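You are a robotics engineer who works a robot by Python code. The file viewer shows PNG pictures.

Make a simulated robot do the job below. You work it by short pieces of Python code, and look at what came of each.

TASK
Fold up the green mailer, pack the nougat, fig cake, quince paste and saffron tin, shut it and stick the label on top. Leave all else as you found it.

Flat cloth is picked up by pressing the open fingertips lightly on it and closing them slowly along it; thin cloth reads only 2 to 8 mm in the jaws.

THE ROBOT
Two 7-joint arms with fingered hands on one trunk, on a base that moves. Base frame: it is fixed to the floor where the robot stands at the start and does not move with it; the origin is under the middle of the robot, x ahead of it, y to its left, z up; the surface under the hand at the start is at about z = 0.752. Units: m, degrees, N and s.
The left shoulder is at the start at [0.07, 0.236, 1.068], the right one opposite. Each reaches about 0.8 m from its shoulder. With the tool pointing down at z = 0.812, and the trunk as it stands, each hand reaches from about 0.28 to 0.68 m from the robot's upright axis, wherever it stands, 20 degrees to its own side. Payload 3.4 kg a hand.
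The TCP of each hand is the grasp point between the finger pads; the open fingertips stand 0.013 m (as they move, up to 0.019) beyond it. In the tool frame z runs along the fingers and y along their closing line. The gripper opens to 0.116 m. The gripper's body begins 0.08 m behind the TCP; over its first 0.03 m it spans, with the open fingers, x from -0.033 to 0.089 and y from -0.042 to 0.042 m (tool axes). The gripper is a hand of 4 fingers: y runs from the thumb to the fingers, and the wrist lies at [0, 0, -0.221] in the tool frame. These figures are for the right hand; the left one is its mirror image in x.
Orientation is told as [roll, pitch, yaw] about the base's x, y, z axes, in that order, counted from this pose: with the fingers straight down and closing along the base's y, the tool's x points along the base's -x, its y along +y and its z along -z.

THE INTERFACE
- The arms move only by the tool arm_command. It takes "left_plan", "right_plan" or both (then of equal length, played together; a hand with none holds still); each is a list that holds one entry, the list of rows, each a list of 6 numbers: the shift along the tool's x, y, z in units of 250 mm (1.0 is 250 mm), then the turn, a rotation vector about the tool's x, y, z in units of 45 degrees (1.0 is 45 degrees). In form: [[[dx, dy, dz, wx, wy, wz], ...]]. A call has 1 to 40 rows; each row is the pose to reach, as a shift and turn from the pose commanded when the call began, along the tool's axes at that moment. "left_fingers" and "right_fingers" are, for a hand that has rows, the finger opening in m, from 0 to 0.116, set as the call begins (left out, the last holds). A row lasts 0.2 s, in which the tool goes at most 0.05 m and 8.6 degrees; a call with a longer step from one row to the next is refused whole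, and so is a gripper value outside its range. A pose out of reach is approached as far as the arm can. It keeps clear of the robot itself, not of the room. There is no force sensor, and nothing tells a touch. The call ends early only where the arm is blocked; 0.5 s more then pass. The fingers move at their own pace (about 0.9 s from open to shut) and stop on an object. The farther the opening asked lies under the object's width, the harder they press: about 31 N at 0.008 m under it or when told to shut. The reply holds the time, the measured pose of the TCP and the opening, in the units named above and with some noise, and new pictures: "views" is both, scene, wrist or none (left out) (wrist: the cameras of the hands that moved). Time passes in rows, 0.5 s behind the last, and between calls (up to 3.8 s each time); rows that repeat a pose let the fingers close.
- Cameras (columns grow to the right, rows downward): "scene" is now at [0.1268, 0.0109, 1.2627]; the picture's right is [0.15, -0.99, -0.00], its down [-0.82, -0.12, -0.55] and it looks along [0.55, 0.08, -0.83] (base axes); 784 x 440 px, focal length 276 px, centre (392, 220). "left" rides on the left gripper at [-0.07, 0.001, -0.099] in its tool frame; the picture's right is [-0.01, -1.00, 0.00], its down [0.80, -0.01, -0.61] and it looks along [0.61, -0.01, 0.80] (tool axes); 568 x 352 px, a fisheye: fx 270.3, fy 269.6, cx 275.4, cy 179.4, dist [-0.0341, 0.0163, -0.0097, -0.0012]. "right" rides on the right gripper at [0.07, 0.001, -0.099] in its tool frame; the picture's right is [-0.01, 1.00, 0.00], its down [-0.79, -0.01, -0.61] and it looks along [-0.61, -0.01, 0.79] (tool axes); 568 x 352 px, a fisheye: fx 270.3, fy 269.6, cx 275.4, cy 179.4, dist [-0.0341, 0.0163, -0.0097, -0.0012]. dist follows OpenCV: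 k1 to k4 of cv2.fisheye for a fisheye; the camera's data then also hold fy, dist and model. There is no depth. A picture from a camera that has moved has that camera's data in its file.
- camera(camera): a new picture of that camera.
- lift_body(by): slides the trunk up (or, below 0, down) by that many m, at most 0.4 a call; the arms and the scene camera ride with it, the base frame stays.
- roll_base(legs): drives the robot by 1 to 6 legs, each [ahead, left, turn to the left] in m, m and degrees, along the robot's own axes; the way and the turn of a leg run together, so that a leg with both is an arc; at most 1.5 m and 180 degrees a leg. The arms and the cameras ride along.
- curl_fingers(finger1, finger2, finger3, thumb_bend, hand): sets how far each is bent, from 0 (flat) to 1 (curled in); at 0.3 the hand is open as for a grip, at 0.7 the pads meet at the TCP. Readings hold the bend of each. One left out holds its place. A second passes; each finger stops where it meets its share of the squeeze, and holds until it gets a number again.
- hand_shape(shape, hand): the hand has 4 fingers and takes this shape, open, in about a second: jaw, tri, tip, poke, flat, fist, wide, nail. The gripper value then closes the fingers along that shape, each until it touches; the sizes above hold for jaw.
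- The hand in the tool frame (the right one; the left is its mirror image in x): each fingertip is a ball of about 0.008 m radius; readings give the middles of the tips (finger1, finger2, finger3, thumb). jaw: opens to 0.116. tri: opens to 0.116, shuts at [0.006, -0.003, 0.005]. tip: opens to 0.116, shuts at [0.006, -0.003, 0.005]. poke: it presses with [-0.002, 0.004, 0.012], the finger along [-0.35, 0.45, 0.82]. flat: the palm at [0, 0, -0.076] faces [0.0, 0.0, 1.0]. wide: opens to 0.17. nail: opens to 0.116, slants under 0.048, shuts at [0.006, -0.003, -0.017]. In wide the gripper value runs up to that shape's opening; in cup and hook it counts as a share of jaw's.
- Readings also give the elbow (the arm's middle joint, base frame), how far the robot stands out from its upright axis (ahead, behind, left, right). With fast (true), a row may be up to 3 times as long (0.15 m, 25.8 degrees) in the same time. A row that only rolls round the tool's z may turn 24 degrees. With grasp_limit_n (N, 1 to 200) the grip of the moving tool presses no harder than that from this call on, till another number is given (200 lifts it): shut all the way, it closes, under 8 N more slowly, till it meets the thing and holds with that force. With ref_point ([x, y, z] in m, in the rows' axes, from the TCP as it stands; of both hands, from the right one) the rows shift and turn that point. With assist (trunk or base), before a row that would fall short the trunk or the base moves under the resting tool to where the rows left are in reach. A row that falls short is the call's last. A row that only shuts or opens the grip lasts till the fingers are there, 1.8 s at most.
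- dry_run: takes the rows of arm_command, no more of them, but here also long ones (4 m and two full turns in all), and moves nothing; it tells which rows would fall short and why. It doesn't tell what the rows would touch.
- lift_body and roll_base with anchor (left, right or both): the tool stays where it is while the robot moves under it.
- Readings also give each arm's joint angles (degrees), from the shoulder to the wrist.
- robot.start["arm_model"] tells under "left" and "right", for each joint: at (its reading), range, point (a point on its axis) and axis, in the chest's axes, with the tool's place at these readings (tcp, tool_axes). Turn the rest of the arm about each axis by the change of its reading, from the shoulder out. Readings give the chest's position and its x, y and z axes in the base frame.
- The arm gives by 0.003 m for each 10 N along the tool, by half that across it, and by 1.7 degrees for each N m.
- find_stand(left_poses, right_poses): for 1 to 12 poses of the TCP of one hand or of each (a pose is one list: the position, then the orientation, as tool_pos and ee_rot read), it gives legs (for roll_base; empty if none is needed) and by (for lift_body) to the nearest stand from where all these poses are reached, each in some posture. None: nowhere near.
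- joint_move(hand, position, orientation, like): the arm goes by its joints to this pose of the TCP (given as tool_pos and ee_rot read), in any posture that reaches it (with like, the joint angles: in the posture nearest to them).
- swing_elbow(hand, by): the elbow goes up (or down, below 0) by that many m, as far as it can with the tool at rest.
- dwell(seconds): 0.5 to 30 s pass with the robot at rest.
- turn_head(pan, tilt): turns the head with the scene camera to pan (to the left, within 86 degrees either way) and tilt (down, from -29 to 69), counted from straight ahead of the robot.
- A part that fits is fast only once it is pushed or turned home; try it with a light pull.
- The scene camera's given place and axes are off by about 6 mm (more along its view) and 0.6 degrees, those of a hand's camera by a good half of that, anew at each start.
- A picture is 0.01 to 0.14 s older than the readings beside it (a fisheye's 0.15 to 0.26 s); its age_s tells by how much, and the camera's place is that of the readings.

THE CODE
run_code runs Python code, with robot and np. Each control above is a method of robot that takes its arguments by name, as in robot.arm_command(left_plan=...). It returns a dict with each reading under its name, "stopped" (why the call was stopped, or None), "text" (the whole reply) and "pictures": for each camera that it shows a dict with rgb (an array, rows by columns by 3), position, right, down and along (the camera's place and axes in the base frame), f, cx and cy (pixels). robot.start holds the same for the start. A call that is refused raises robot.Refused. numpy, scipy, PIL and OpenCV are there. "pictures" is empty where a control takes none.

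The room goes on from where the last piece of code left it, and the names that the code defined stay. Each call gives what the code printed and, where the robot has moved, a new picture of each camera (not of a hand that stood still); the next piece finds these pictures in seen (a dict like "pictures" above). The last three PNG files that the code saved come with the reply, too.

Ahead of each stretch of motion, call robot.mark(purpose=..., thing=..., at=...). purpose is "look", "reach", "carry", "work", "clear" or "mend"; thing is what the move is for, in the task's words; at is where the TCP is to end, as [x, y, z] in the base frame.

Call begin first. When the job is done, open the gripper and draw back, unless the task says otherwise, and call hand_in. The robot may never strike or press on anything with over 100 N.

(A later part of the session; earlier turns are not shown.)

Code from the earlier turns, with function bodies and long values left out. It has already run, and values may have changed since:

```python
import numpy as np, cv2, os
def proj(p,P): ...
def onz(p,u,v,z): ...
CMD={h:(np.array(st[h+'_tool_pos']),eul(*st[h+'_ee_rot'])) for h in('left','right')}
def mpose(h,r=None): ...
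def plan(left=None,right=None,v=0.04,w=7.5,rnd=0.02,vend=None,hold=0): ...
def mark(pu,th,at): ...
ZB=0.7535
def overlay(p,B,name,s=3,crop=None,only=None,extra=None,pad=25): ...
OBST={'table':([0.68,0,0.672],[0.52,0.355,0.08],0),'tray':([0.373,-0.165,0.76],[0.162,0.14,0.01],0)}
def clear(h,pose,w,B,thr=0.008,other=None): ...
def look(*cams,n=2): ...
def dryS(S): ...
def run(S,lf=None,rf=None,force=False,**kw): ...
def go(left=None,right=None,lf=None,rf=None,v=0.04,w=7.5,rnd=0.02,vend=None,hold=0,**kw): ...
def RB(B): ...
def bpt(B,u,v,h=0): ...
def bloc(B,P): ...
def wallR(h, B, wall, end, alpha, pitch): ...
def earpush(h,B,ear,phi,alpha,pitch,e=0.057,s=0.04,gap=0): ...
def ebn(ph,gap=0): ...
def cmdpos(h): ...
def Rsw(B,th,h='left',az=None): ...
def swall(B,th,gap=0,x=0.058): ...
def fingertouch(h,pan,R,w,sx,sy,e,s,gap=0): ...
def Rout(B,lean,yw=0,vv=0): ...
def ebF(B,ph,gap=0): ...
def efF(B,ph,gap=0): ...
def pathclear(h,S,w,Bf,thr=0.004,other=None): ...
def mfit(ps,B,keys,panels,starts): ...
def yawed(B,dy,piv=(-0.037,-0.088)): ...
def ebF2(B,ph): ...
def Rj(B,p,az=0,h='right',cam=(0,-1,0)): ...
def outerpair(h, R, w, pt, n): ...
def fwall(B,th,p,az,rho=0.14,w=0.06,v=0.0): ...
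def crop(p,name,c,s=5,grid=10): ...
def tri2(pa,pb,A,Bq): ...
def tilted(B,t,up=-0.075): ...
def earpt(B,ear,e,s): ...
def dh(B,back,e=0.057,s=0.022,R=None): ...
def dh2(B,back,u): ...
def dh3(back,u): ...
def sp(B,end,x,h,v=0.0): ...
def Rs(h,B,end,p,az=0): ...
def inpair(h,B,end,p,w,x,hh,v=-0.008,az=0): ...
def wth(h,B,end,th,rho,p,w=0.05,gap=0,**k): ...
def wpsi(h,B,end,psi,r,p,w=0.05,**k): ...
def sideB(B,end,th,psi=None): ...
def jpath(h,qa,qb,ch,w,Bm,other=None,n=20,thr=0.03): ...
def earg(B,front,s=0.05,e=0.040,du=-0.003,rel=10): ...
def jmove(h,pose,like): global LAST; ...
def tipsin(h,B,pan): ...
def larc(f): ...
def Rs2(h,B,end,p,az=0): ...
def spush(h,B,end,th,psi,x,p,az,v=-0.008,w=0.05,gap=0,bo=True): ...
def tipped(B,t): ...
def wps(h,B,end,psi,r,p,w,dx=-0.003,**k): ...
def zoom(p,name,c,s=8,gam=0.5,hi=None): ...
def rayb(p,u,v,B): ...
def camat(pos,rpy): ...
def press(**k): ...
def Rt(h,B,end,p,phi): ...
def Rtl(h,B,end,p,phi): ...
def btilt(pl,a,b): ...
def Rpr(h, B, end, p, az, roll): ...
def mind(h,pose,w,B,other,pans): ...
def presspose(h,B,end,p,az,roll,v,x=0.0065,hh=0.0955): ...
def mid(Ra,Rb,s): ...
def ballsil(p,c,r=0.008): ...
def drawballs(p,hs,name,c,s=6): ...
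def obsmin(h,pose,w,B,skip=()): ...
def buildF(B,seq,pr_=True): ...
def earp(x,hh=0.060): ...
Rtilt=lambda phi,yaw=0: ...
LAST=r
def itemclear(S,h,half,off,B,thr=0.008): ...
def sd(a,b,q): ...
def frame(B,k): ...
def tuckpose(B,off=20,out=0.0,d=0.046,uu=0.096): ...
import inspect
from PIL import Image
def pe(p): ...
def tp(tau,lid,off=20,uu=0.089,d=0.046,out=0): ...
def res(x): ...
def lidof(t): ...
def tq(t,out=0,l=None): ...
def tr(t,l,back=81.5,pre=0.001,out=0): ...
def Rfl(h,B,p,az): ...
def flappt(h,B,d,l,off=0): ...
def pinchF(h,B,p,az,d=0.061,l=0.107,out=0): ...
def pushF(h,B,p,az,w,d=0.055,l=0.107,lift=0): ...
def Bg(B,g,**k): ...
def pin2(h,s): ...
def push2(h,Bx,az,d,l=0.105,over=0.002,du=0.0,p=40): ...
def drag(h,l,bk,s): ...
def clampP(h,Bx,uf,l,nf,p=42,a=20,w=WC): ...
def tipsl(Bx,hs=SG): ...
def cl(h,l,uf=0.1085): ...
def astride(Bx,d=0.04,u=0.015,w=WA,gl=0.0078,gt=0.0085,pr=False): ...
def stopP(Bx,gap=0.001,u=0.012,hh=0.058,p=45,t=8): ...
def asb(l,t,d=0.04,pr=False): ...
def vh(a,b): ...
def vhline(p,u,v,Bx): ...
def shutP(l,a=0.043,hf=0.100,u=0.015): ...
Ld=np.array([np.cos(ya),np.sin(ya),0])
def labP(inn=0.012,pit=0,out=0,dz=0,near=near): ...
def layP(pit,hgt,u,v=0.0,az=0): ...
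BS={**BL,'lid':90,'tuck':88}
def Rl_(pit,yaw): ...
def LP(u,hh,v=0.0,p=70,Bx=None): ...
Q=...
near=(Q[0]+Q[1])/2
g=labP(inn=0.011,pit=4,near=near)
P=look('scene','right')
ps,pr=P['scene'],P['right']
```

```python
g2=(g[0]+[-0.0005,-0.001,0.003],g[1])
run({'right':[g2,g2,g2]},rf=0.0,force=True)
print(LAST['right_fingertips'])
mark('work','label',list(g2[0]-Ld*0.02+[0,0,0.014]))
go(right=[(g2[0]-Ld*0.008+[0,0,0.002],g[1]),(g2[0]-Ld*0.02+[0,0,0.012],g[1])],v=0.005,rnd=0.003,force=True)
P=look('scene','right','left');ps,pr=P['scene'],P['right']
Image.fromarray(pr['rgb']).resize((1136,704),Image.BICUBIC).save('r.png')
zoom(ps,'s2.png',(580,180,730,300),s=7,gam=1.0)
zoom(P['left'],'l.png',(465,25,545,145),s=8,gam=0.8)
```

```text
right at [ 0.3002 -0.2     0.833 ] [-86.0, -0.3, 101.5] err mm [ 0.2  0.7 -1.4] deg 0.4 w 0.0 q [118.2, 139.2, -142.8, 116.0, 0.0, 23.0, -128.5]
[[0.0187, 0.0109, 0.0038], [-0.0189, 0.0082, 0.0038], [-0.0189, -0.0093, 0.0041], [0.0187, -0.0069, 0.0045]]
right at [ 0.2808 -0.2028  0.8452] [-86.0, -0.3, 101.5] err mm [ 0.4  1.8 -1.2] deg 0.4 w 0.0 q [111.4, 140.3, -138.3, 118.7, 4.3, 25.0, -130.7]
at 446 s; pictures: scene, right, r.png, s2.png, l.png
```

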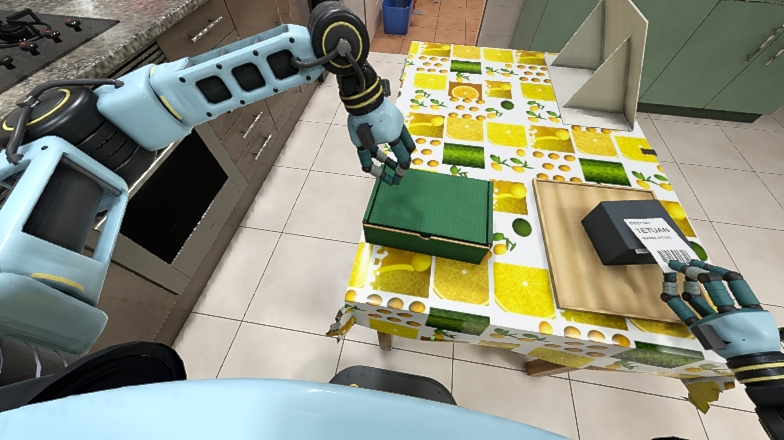

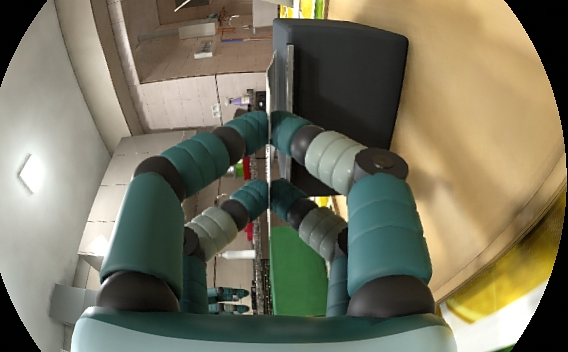

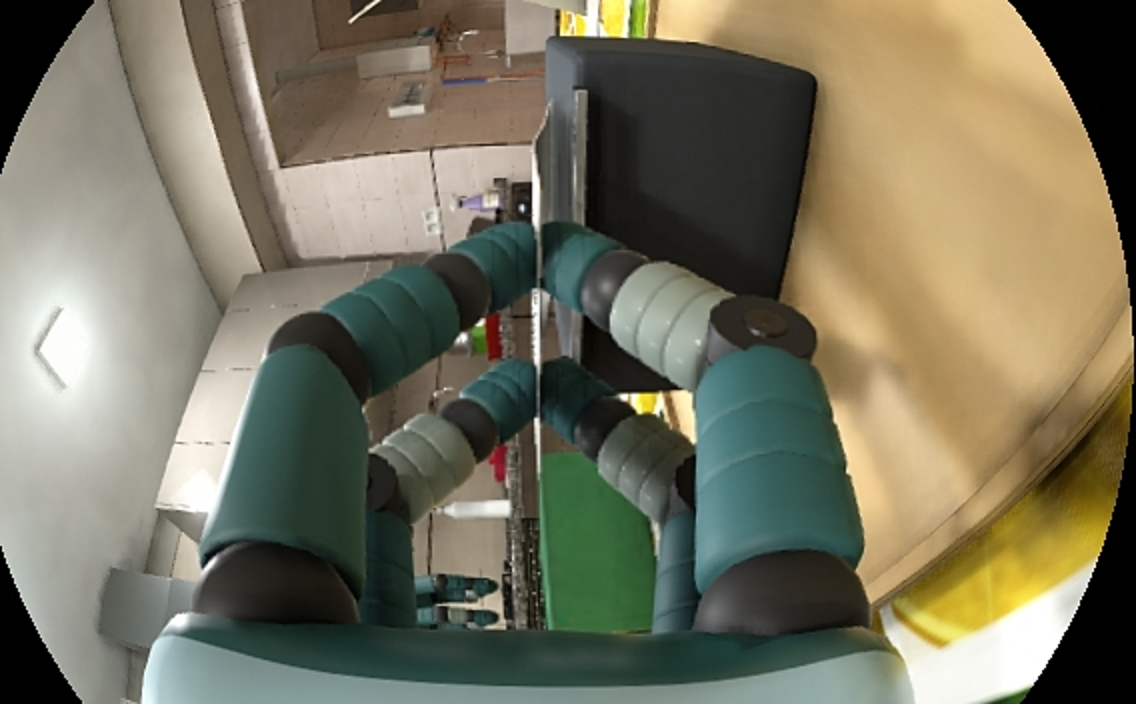

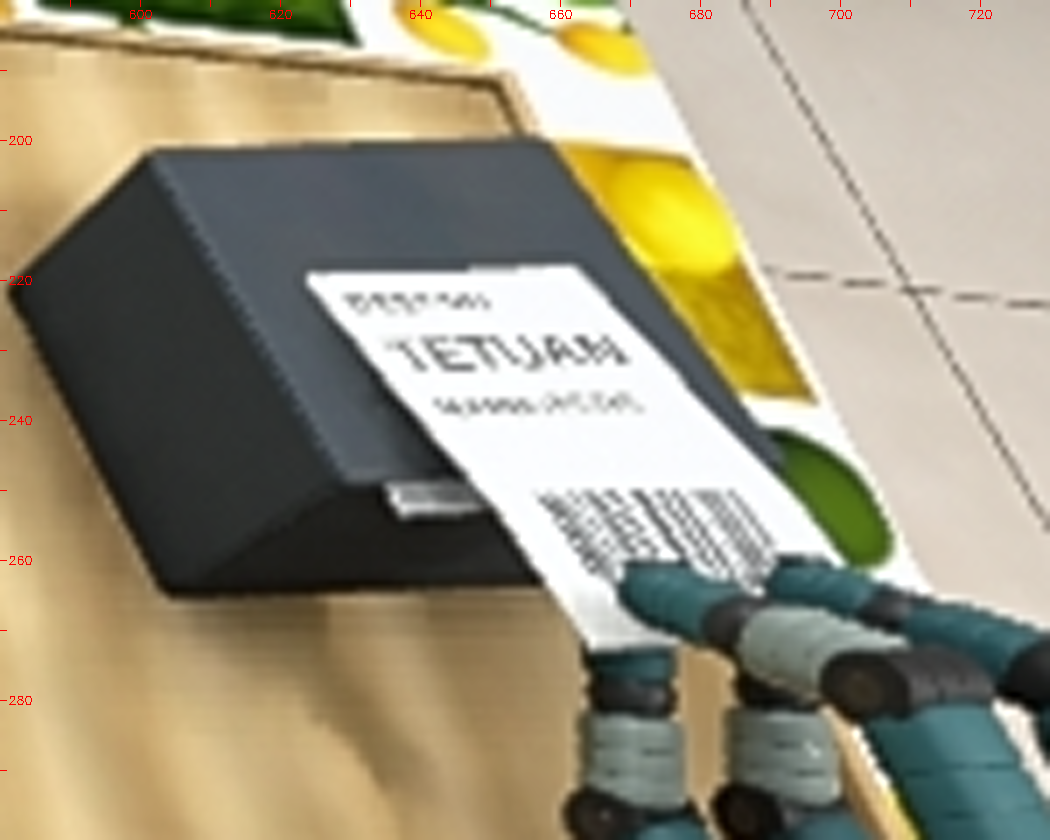

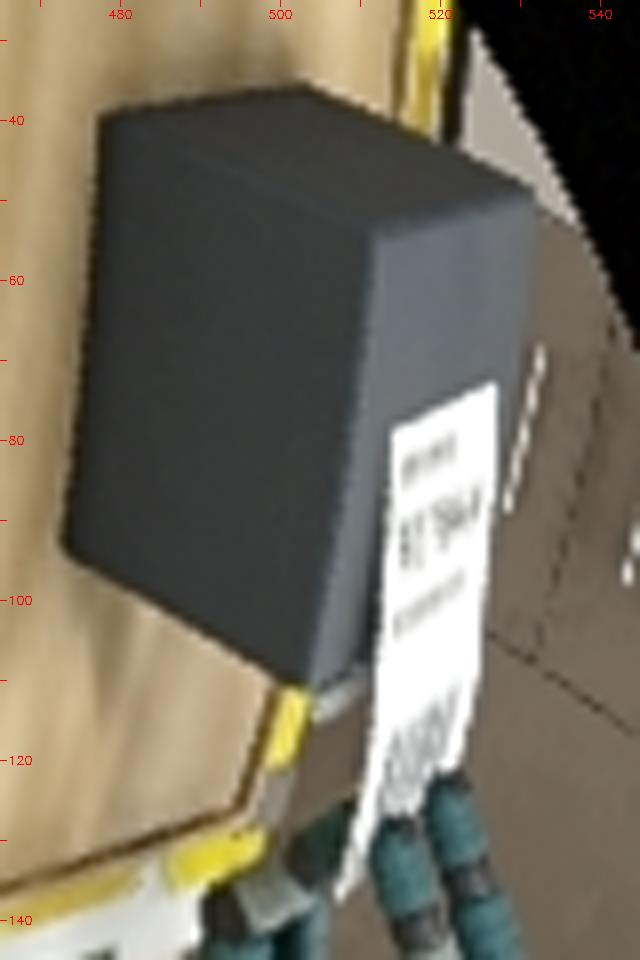

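```python
OBST.pop('label',None)
c0=CMD['right']
car=[(c0[0]+[0.002,0.003,0.045],Rl_(6,11.3)),(np.array([0.325,-0.125,0.935]),Rl_(14,40)),(np.array([0.35,0.02,0.94]),Rl_(15,75)),layP(15,0.075,0.09)]
S=plan(right=car,v=0.03,w=5,rnd=0.03)
print(dryS(S))
for i,p in enumerate(S['right']):
    b=clear('right',p,0.002,BS,0.02,other=('left',CMD['left'],0))
    if b: print(i,b)
mark('carry','label',list(layP(20,0.037,0.046)[0]))
run(S)
P=look();ps,pr=P['scene'],P['right']
Image.fromarray(pr['rgb']).resize((1136,704),Image.BICUBIC).save('r.png')
zoom(ps,'s2.png',(350,110,560,275),s=5,gam=0.8)
Image.fromarray(P['left']['rgb']).resize((1136,704),Image.BICUBIC).save('l.png')
```

```text
(True, '20 rows: every row is in reach')
right at [0.354  0.1299 0.9153] [-75.1, -0.2, 176.9] err mm [2.5 1.6 1.5] deg 0.3 w 0.0 q [75.0, 69.5, -89.6, 104.9, -18.5, 48.9, -92.6]
at 451 s; pictures: scene, right, r.png, s2.png, l.png
```

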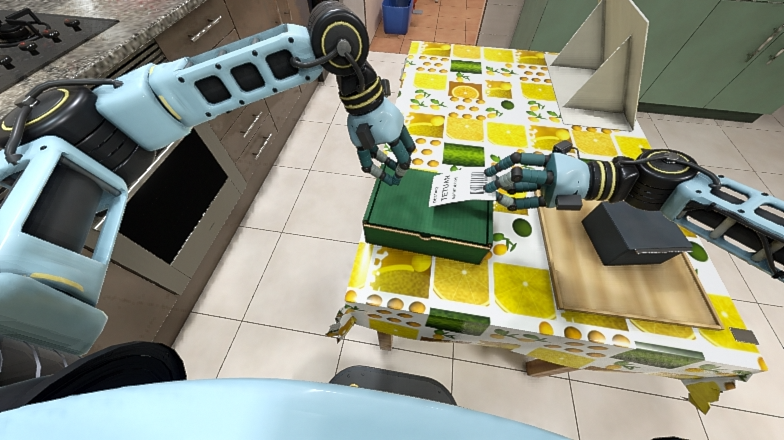

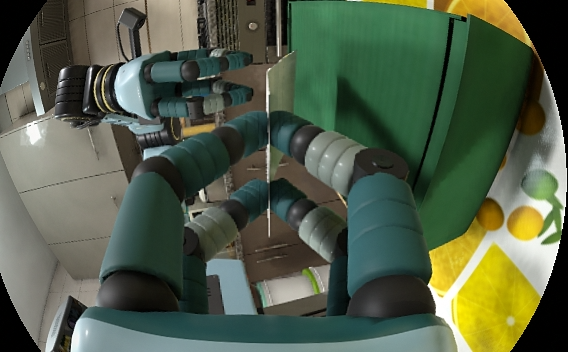

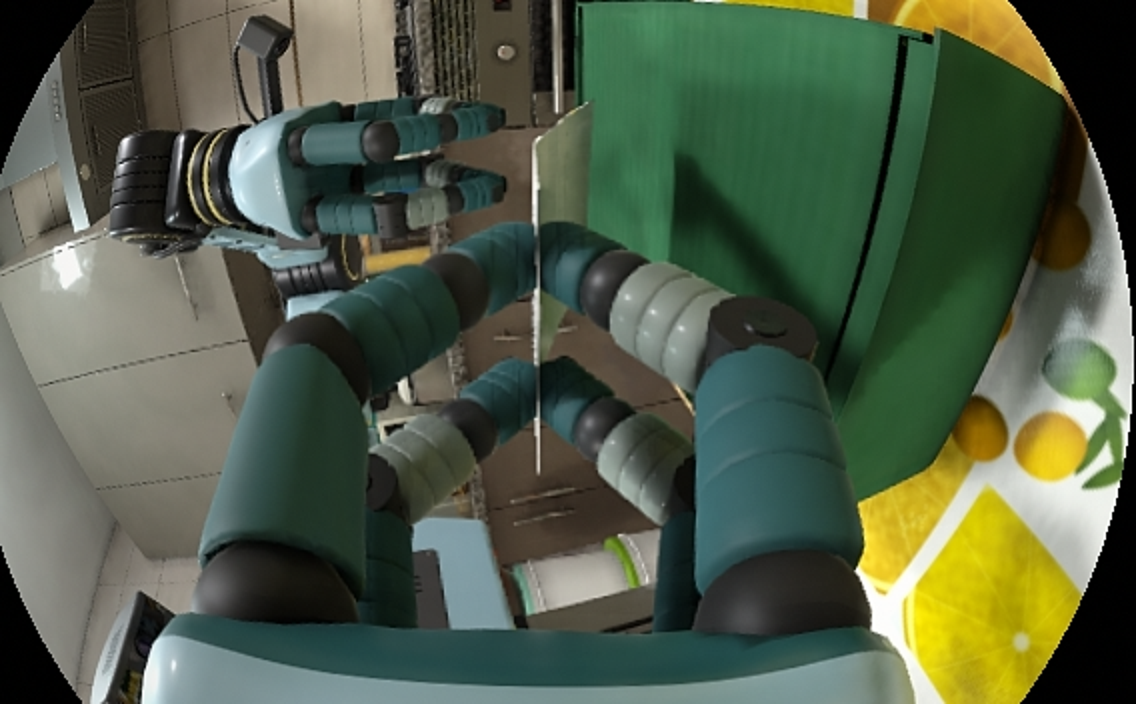

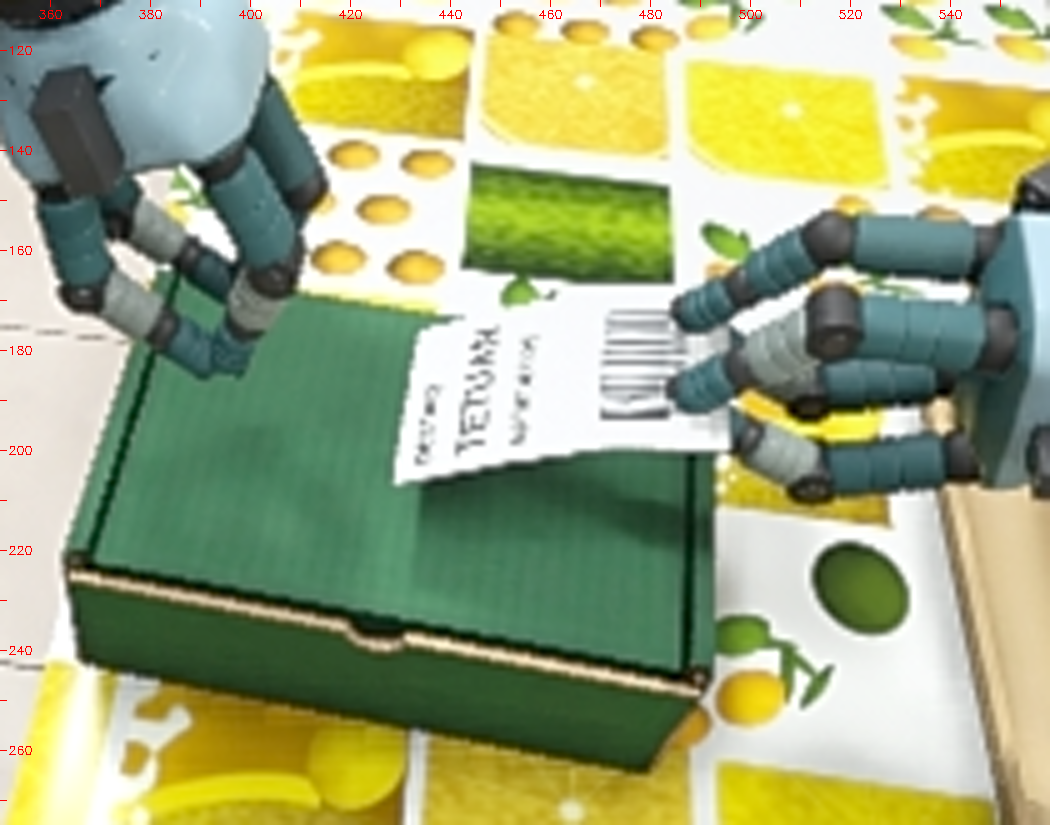

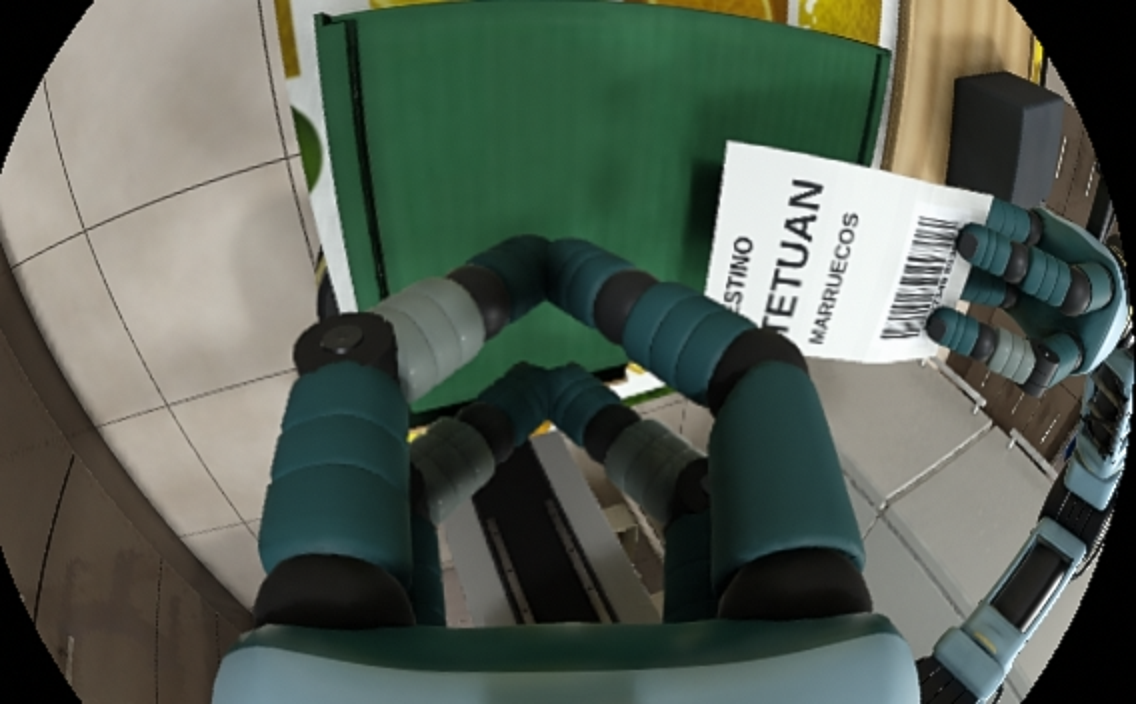

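```python
pl=P['left']
Qa=tri2(ps,pl,[(433.8,175.3)],[(363.5,70.3)])
Qb=tri2(ps,pr,[(433.8,175.3)],[(296.5,50.5)])
print(np.round(bloc(BS,Qa[0]),4),np.round(bloc(BS,Qb[0]),4))
print('front far corner',np.round(bloc(BS,onz(ps,428.6,206.8,Qa[0][2])),4))
p_,R_=mpose('right');print('tips',np.round(bloc(BS,p_+0.005*R_[:,2]),4))
# lid corners
zoom(pl,'l.png',(150,0,460,220),s=3,gam=0.8)
overlay(pl,BS,'l2.png',s=2,crop=(0,0,568,352),only=['lid','oF','front','oN'])
print(np.round([bloc(BS,x) for x in tri2(ps,pl,[(385.5,165),(487.8,180.5)],[(178.5,8),(438,24.5)])],4))
```

```text
[0.3946 0.2263 0.8712] [0.0002 0.0002]
[0.395  0.2256 0.8676] [0.0022 0.0022]
[-0.0054  0.0374  0.1177] [-0.0048  0.0378  0.1141]
front far corner [-0.0047 -0.0402  0.1177]
tips [0.0883 0.0023 0.1605]
[0.4391 0.3274 0.8381] [0.0018 0.0018]
[0.4289 0.1131 0.8386] [0.0006 0.0006]
[[-0.1089  0.0759  0.0846]
 [ 0.1055  0.0781  0.0851]]
at 451 s; pictures: l.png, l2.png
```

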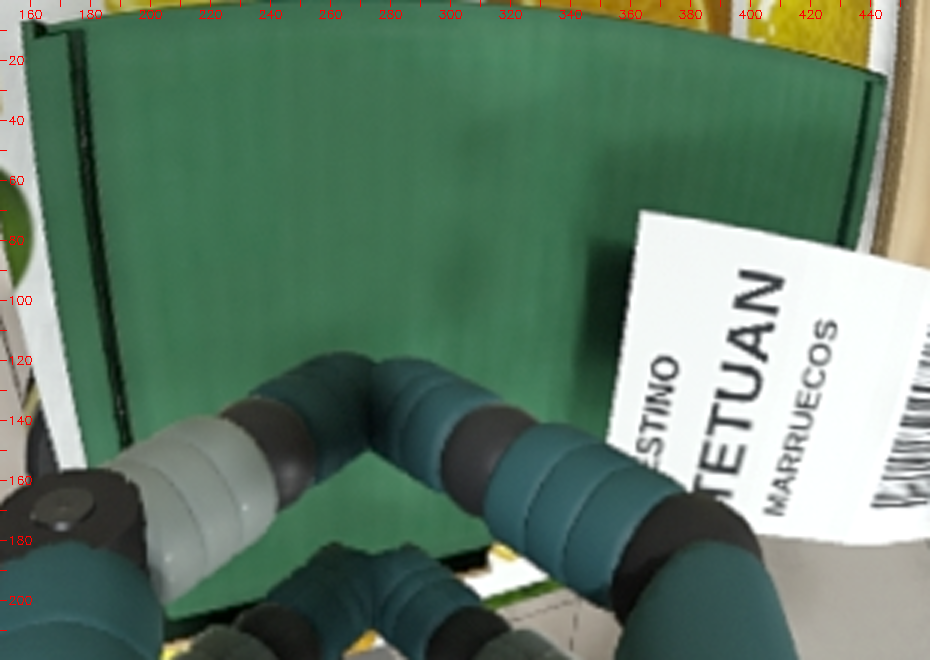

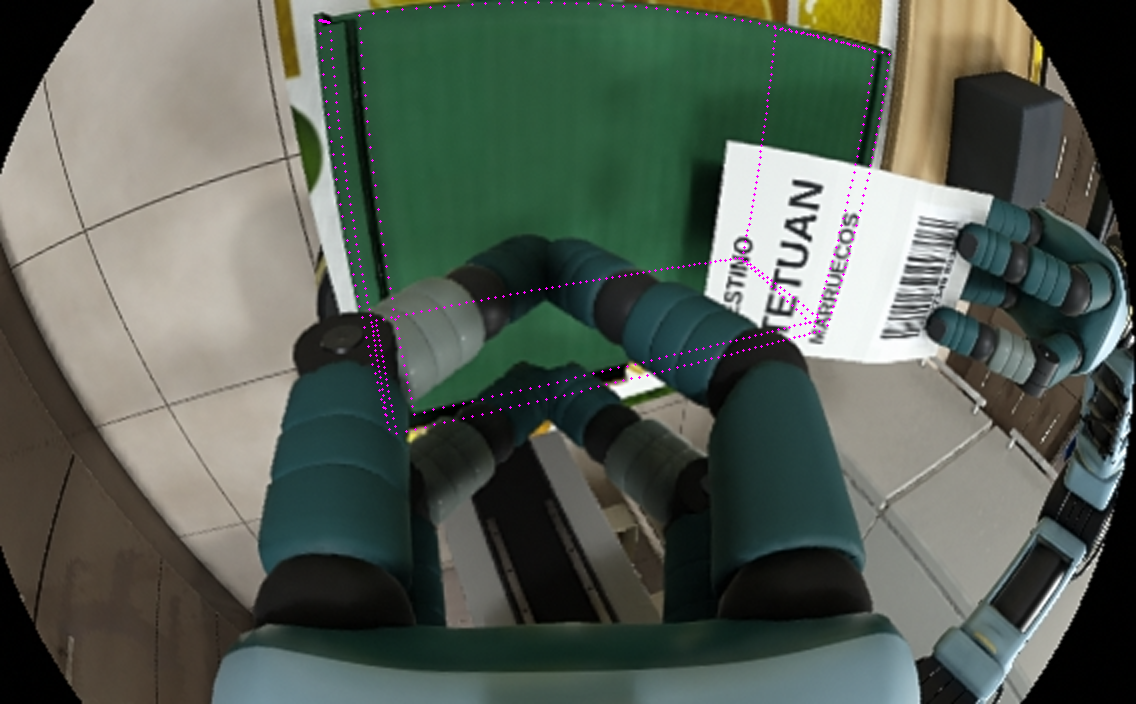

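```python
def lay(pit,hh,u): return layP(pit,hh-0.084,u,v=0.0015)
Wl=[lay(21,0.153,0.05),lay(25,0.146,0.028),lay(28,0.133,0.034),lay(32,0.114,0.041)]
for p in Wl: print(clear('right',p,0.008,BS,0.02,other=('left',CMD['left'],0)))
print(clear('right',Wl[-1],0.002,BS,0.03,other=('left',LP(-0.044,0.093,p=70),0)))
go(right=Wl,v=0.014,w=4,rnd=0.005,vend=(0.028,0.007))
P=look();ps,pr,pl=P['scene'],P['right'],P['left']
Image.fromarray(pr['rgb']).resize((1136,704),Image.BICUBIC).save('r.png')
zoom(ps,'s2.png',(350,130,520,275),s=6,gam=0.8)
overlay(pl,BS,'l2.png',s=2,crop=(0,0,568,352),only=['lid'],extra=np.array([bpt(BS,u,v,0.085) for u in(-0.058,0.058) for v in(-0.039,0.039)]))
```

```text
[]
[]
[]
['lid:prox 6', 'dF:prox 11', 'oF:prox 18', 'rF:prox 12', 'iF:prox 12']
['efF:prox 25', 'ebF:prox 25', 'lid:prox 8', 'dF:prox 13', 'oF:prox 20', 'rF:prox 14', 'iF:prox 14']
right at [0.3561 0.1785 0.8722] [-58.3, -0.1, 176.9] err mm [0.2 0.8 2.1] deg 0.4 w 0.0 q [87.3, 59.5, -101.8, 107.3, -40.3, 39.4, -70.5]
at 453 s; pictures: scene, right, r.png, s2.png, l2.png
```

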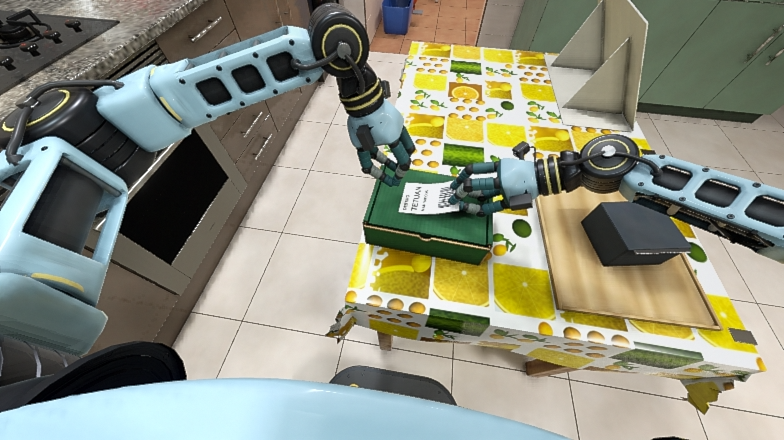

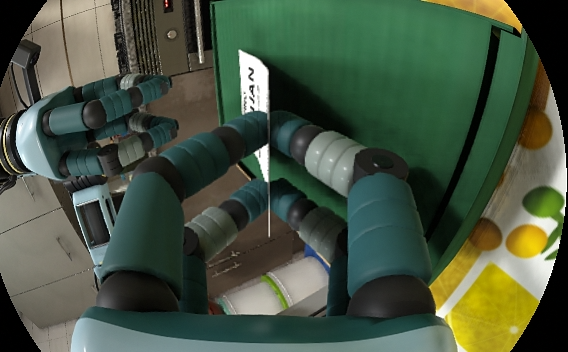

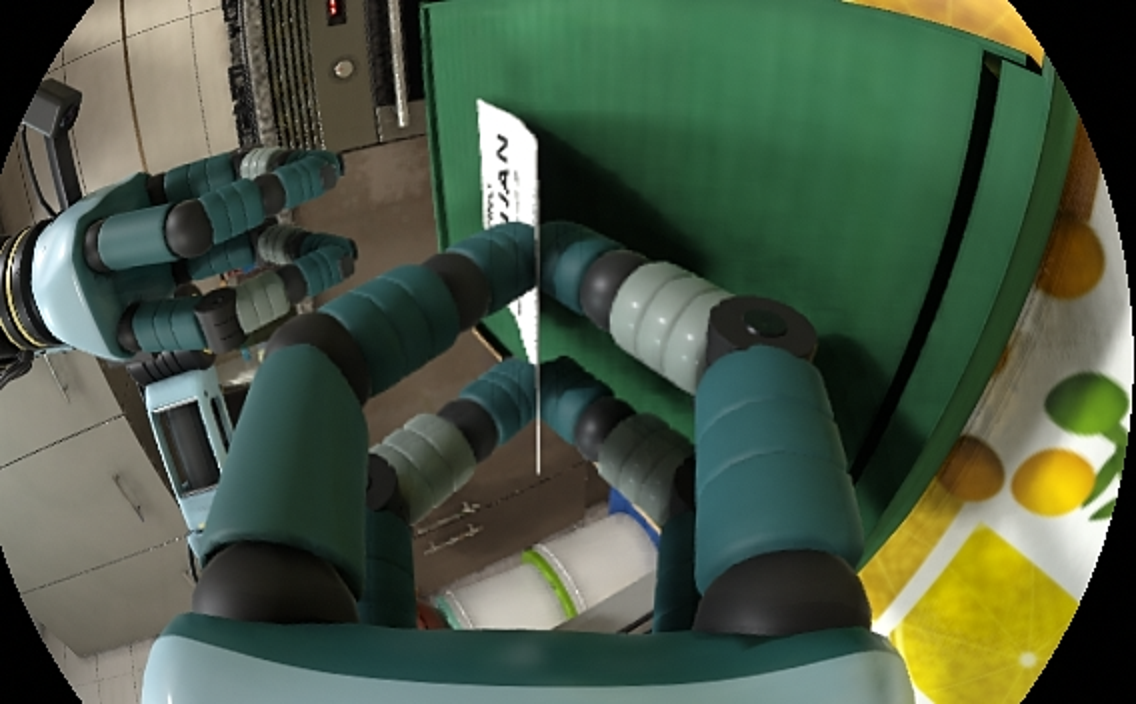

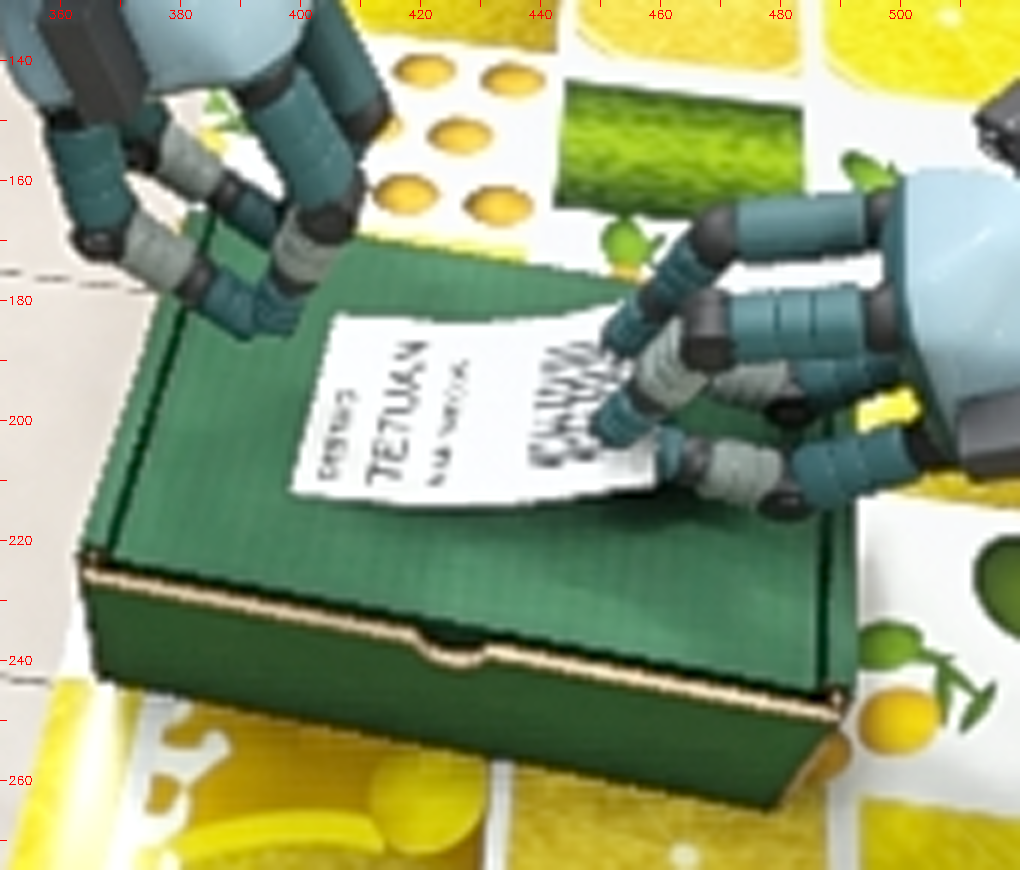

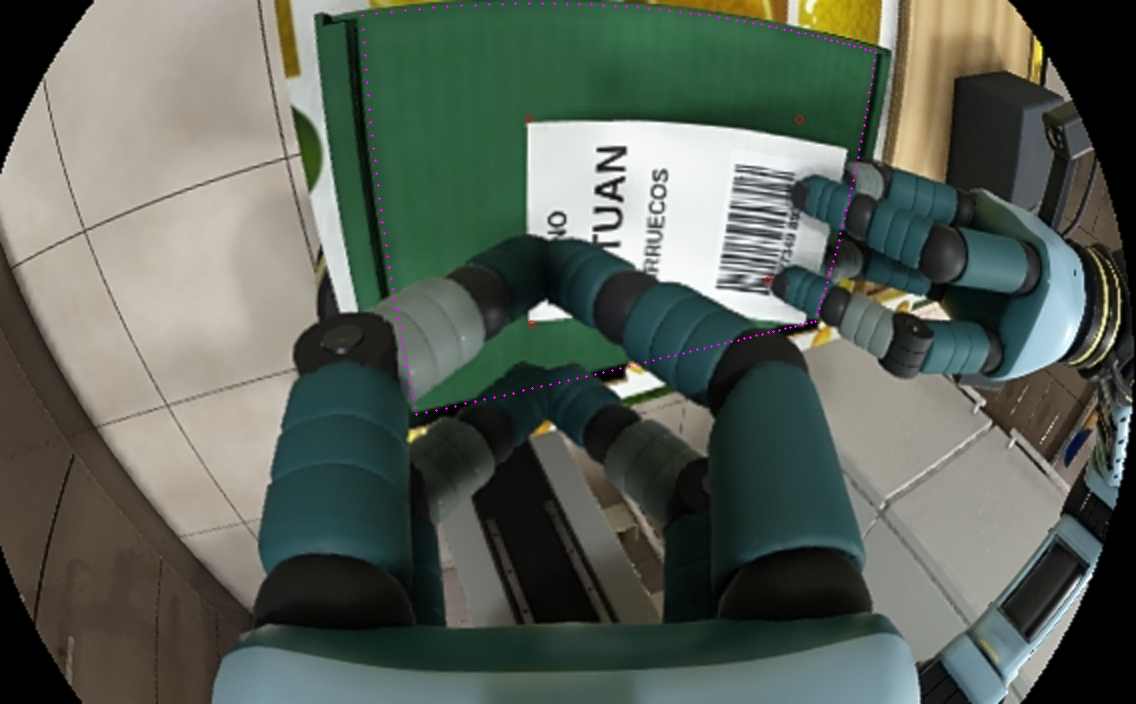

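```python
mark('work','label',list(LP(-0.042,0.0905,p=78)[0]))
go(left=[LP(-0.044,0.112,p=78),LP(-0.042,0.0905,p=78)],v=0.015,w=4,rnd=0.006,vend=(0.008,0.003),hold=1)
P=look();ps,pr,pl=P['scene'],P['right'],P['left']
Image.fromarray(pr['rgb']).resize((1136,704),Image.BICUBIC).save('r.png')
zoom(ps,'s2.png',(350,130,520,275),s=6,gam=0.8)
p_,R_=mpose('left');print([np.round(bloc(BS,p_+R_@np.array(t)),4).tolist() for t in LAST['left_fingertips']])
```

```text
left at [0.3584 0.2666 0.8517] [-12.0, -0.2, -3.4] err mm [-1.1  0.6  2.8] deg 0.2 w 0.0 q [84.1, 27.1, -83.7, 95.4, -89.9, 83.2, -26.2]
[[-0.0481, 0.0179, 0.0926], [-0.0493, -0.0196, 0.0927], [-0.0402, -0.0204, 0.095], [-0.0409, 0.0178, 0.0953]]
at 456 s; pictures: scene, left, r.png, s2.png
```

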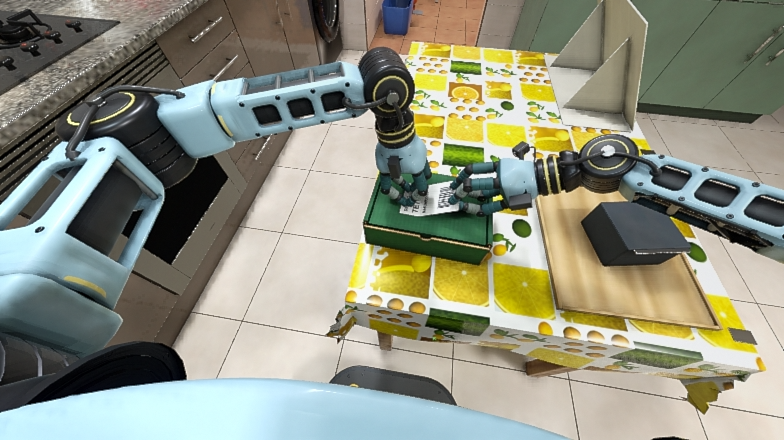

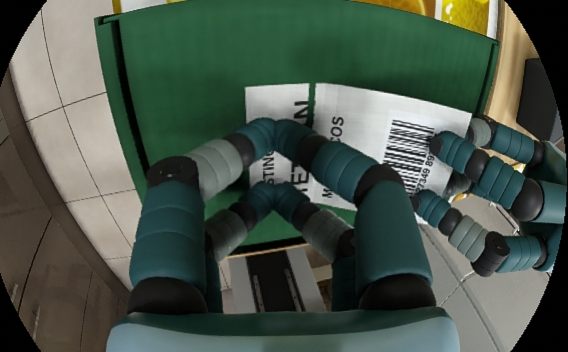

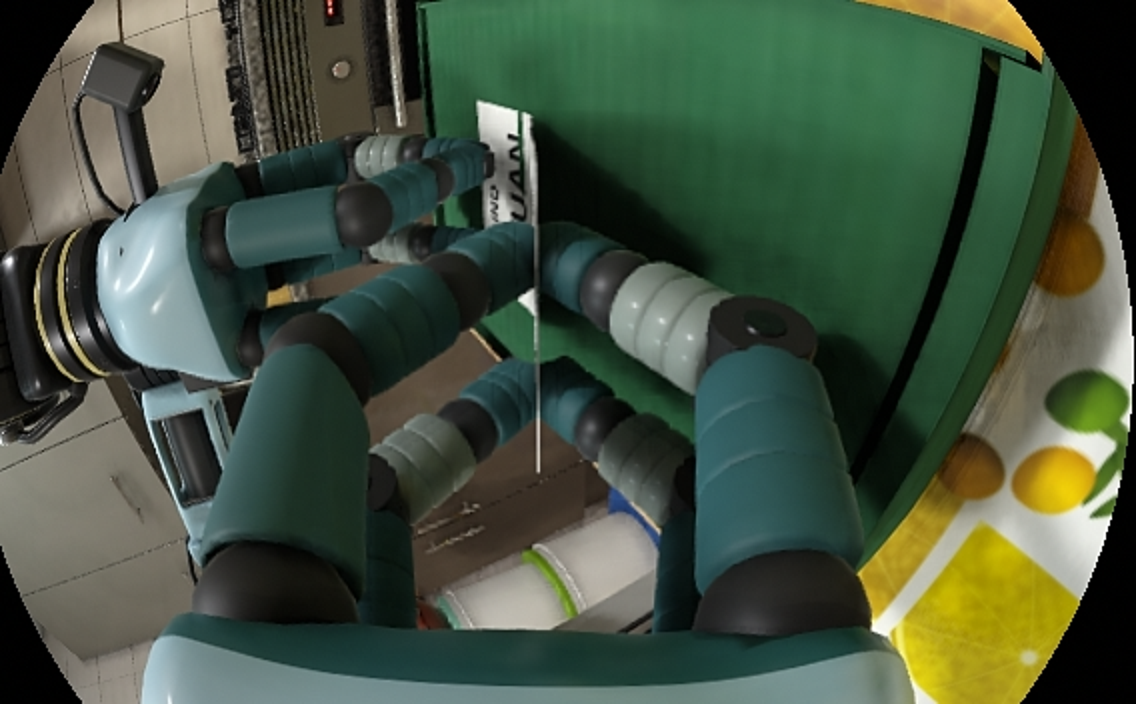

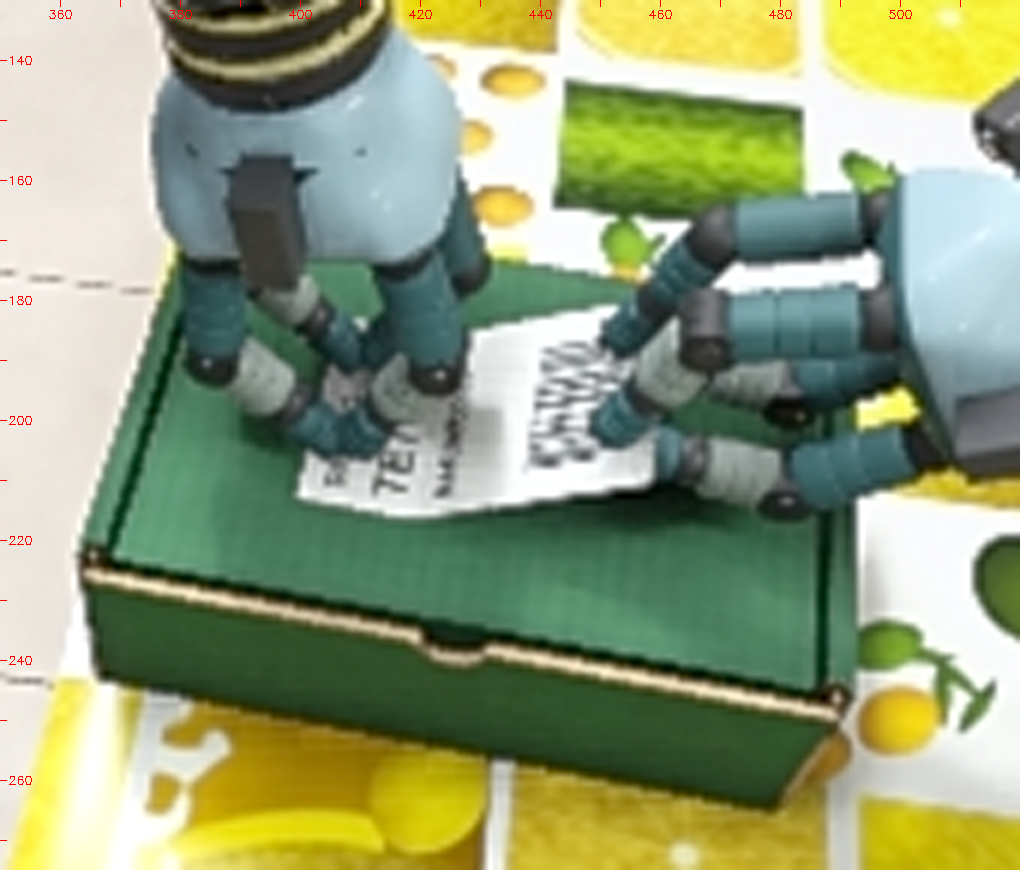

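```python
zoom(pl,'l.png',(235,70,385,220),s=7,gam=0.9)
zoom(pr,'r.png',(230,40,280,125),s=10,gam=0.9)
print([np.round(bloc(BS,onz(pl,u,v,ZB+0.085)),4).tolist() for u,v in((246.5,87),(309,84),(315,83),(310,203))])
```

```text
[[-0.0562, 0.0367, 0.085], [-0.0277, 0.0365, 0.085], [-0.0248, 0.037, 0.085], [-0.0214, -0.037, 0.085]]
at 456 s; pictures: l.png, r.png
```

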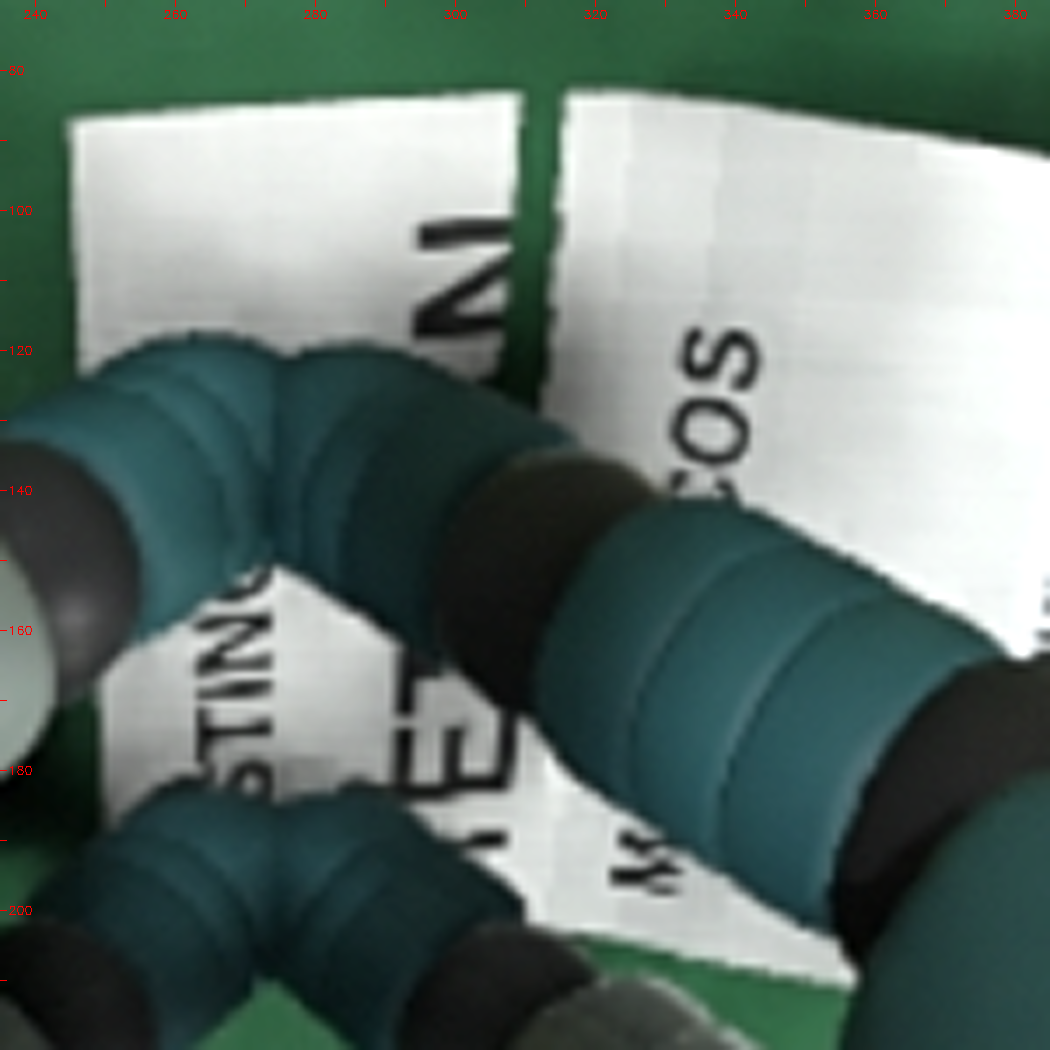

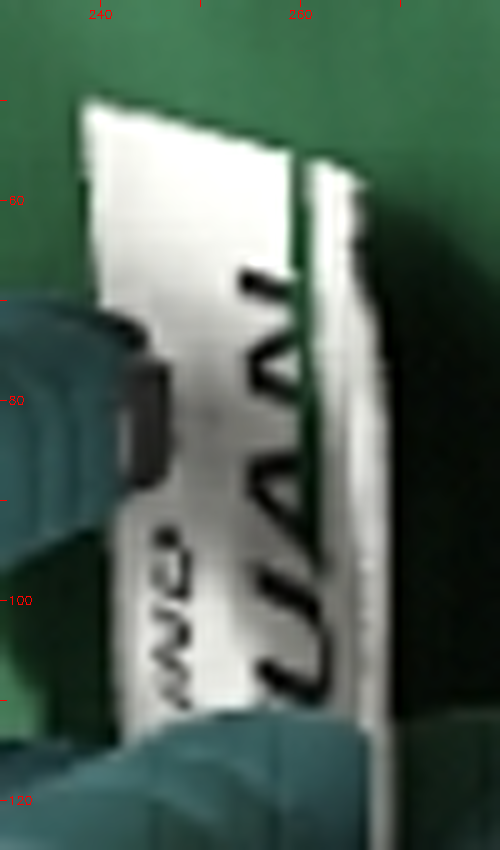

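```python
c0=CMD['right'];z_=c0[1][:,2];uh=RB(BS)[:,0]
o1=(c0[0]+uh*0.024+[0,0,0.006],c0[1]);o2=(c0[0]+uh*0.06+[0,0,0.025],c0[1]);o3=(np.array([0.335,0.03,0.945]),Rl_(40,80))
S=plan(right=[o1,o2,o3],v=0.03,w=5,rnd=0.01)
S0=plan(right=[o1],v=0.008)['right']
sav=CMD['right'];CMD['right']=o1;S1=plan(right=[o2,o3],v=0.03,w=5,rnd=0.015)['right'];CMD['right']=sav
S={'right':[c0]+S0[:-1]+S1}
for i,p in enumerate(S['right']):
    b=clear('right',p,0.007,BS,0.008,other=('left',CMD['left'],0))
    if b: print(i,b)
mark('clear','label',list(o3[0]))
run(S,rf=0.007)
P=look();ps,pr,pl=P['scene'],P['right'],P['left']
Image.fromarray(pr['rgb']).resize((1136,704),Image.BICUBIC).save('r.png')
zoom(ps,'s2.png',(350,130,520,275),s=6,gam=0.8)
Image.fromarray(pl['rgb']).resize((1136,704),Image.BICUBIC).save('l.png')
```

```text
0 ['lid:prox 6']
1 ['lid:prox 7']
right at [0.3342 0.0312 0.9442] [-50.2, 0.0, 169.9] err mm [-0.8  1.2 -0.8] deg 0.2 w 0.0055 q [96.7, 83.5, -94.5, 112.7, -46.4, 62.0, -60.8]
at 459 s; pictures: scene, right, r.png, s2.png, l.png
```

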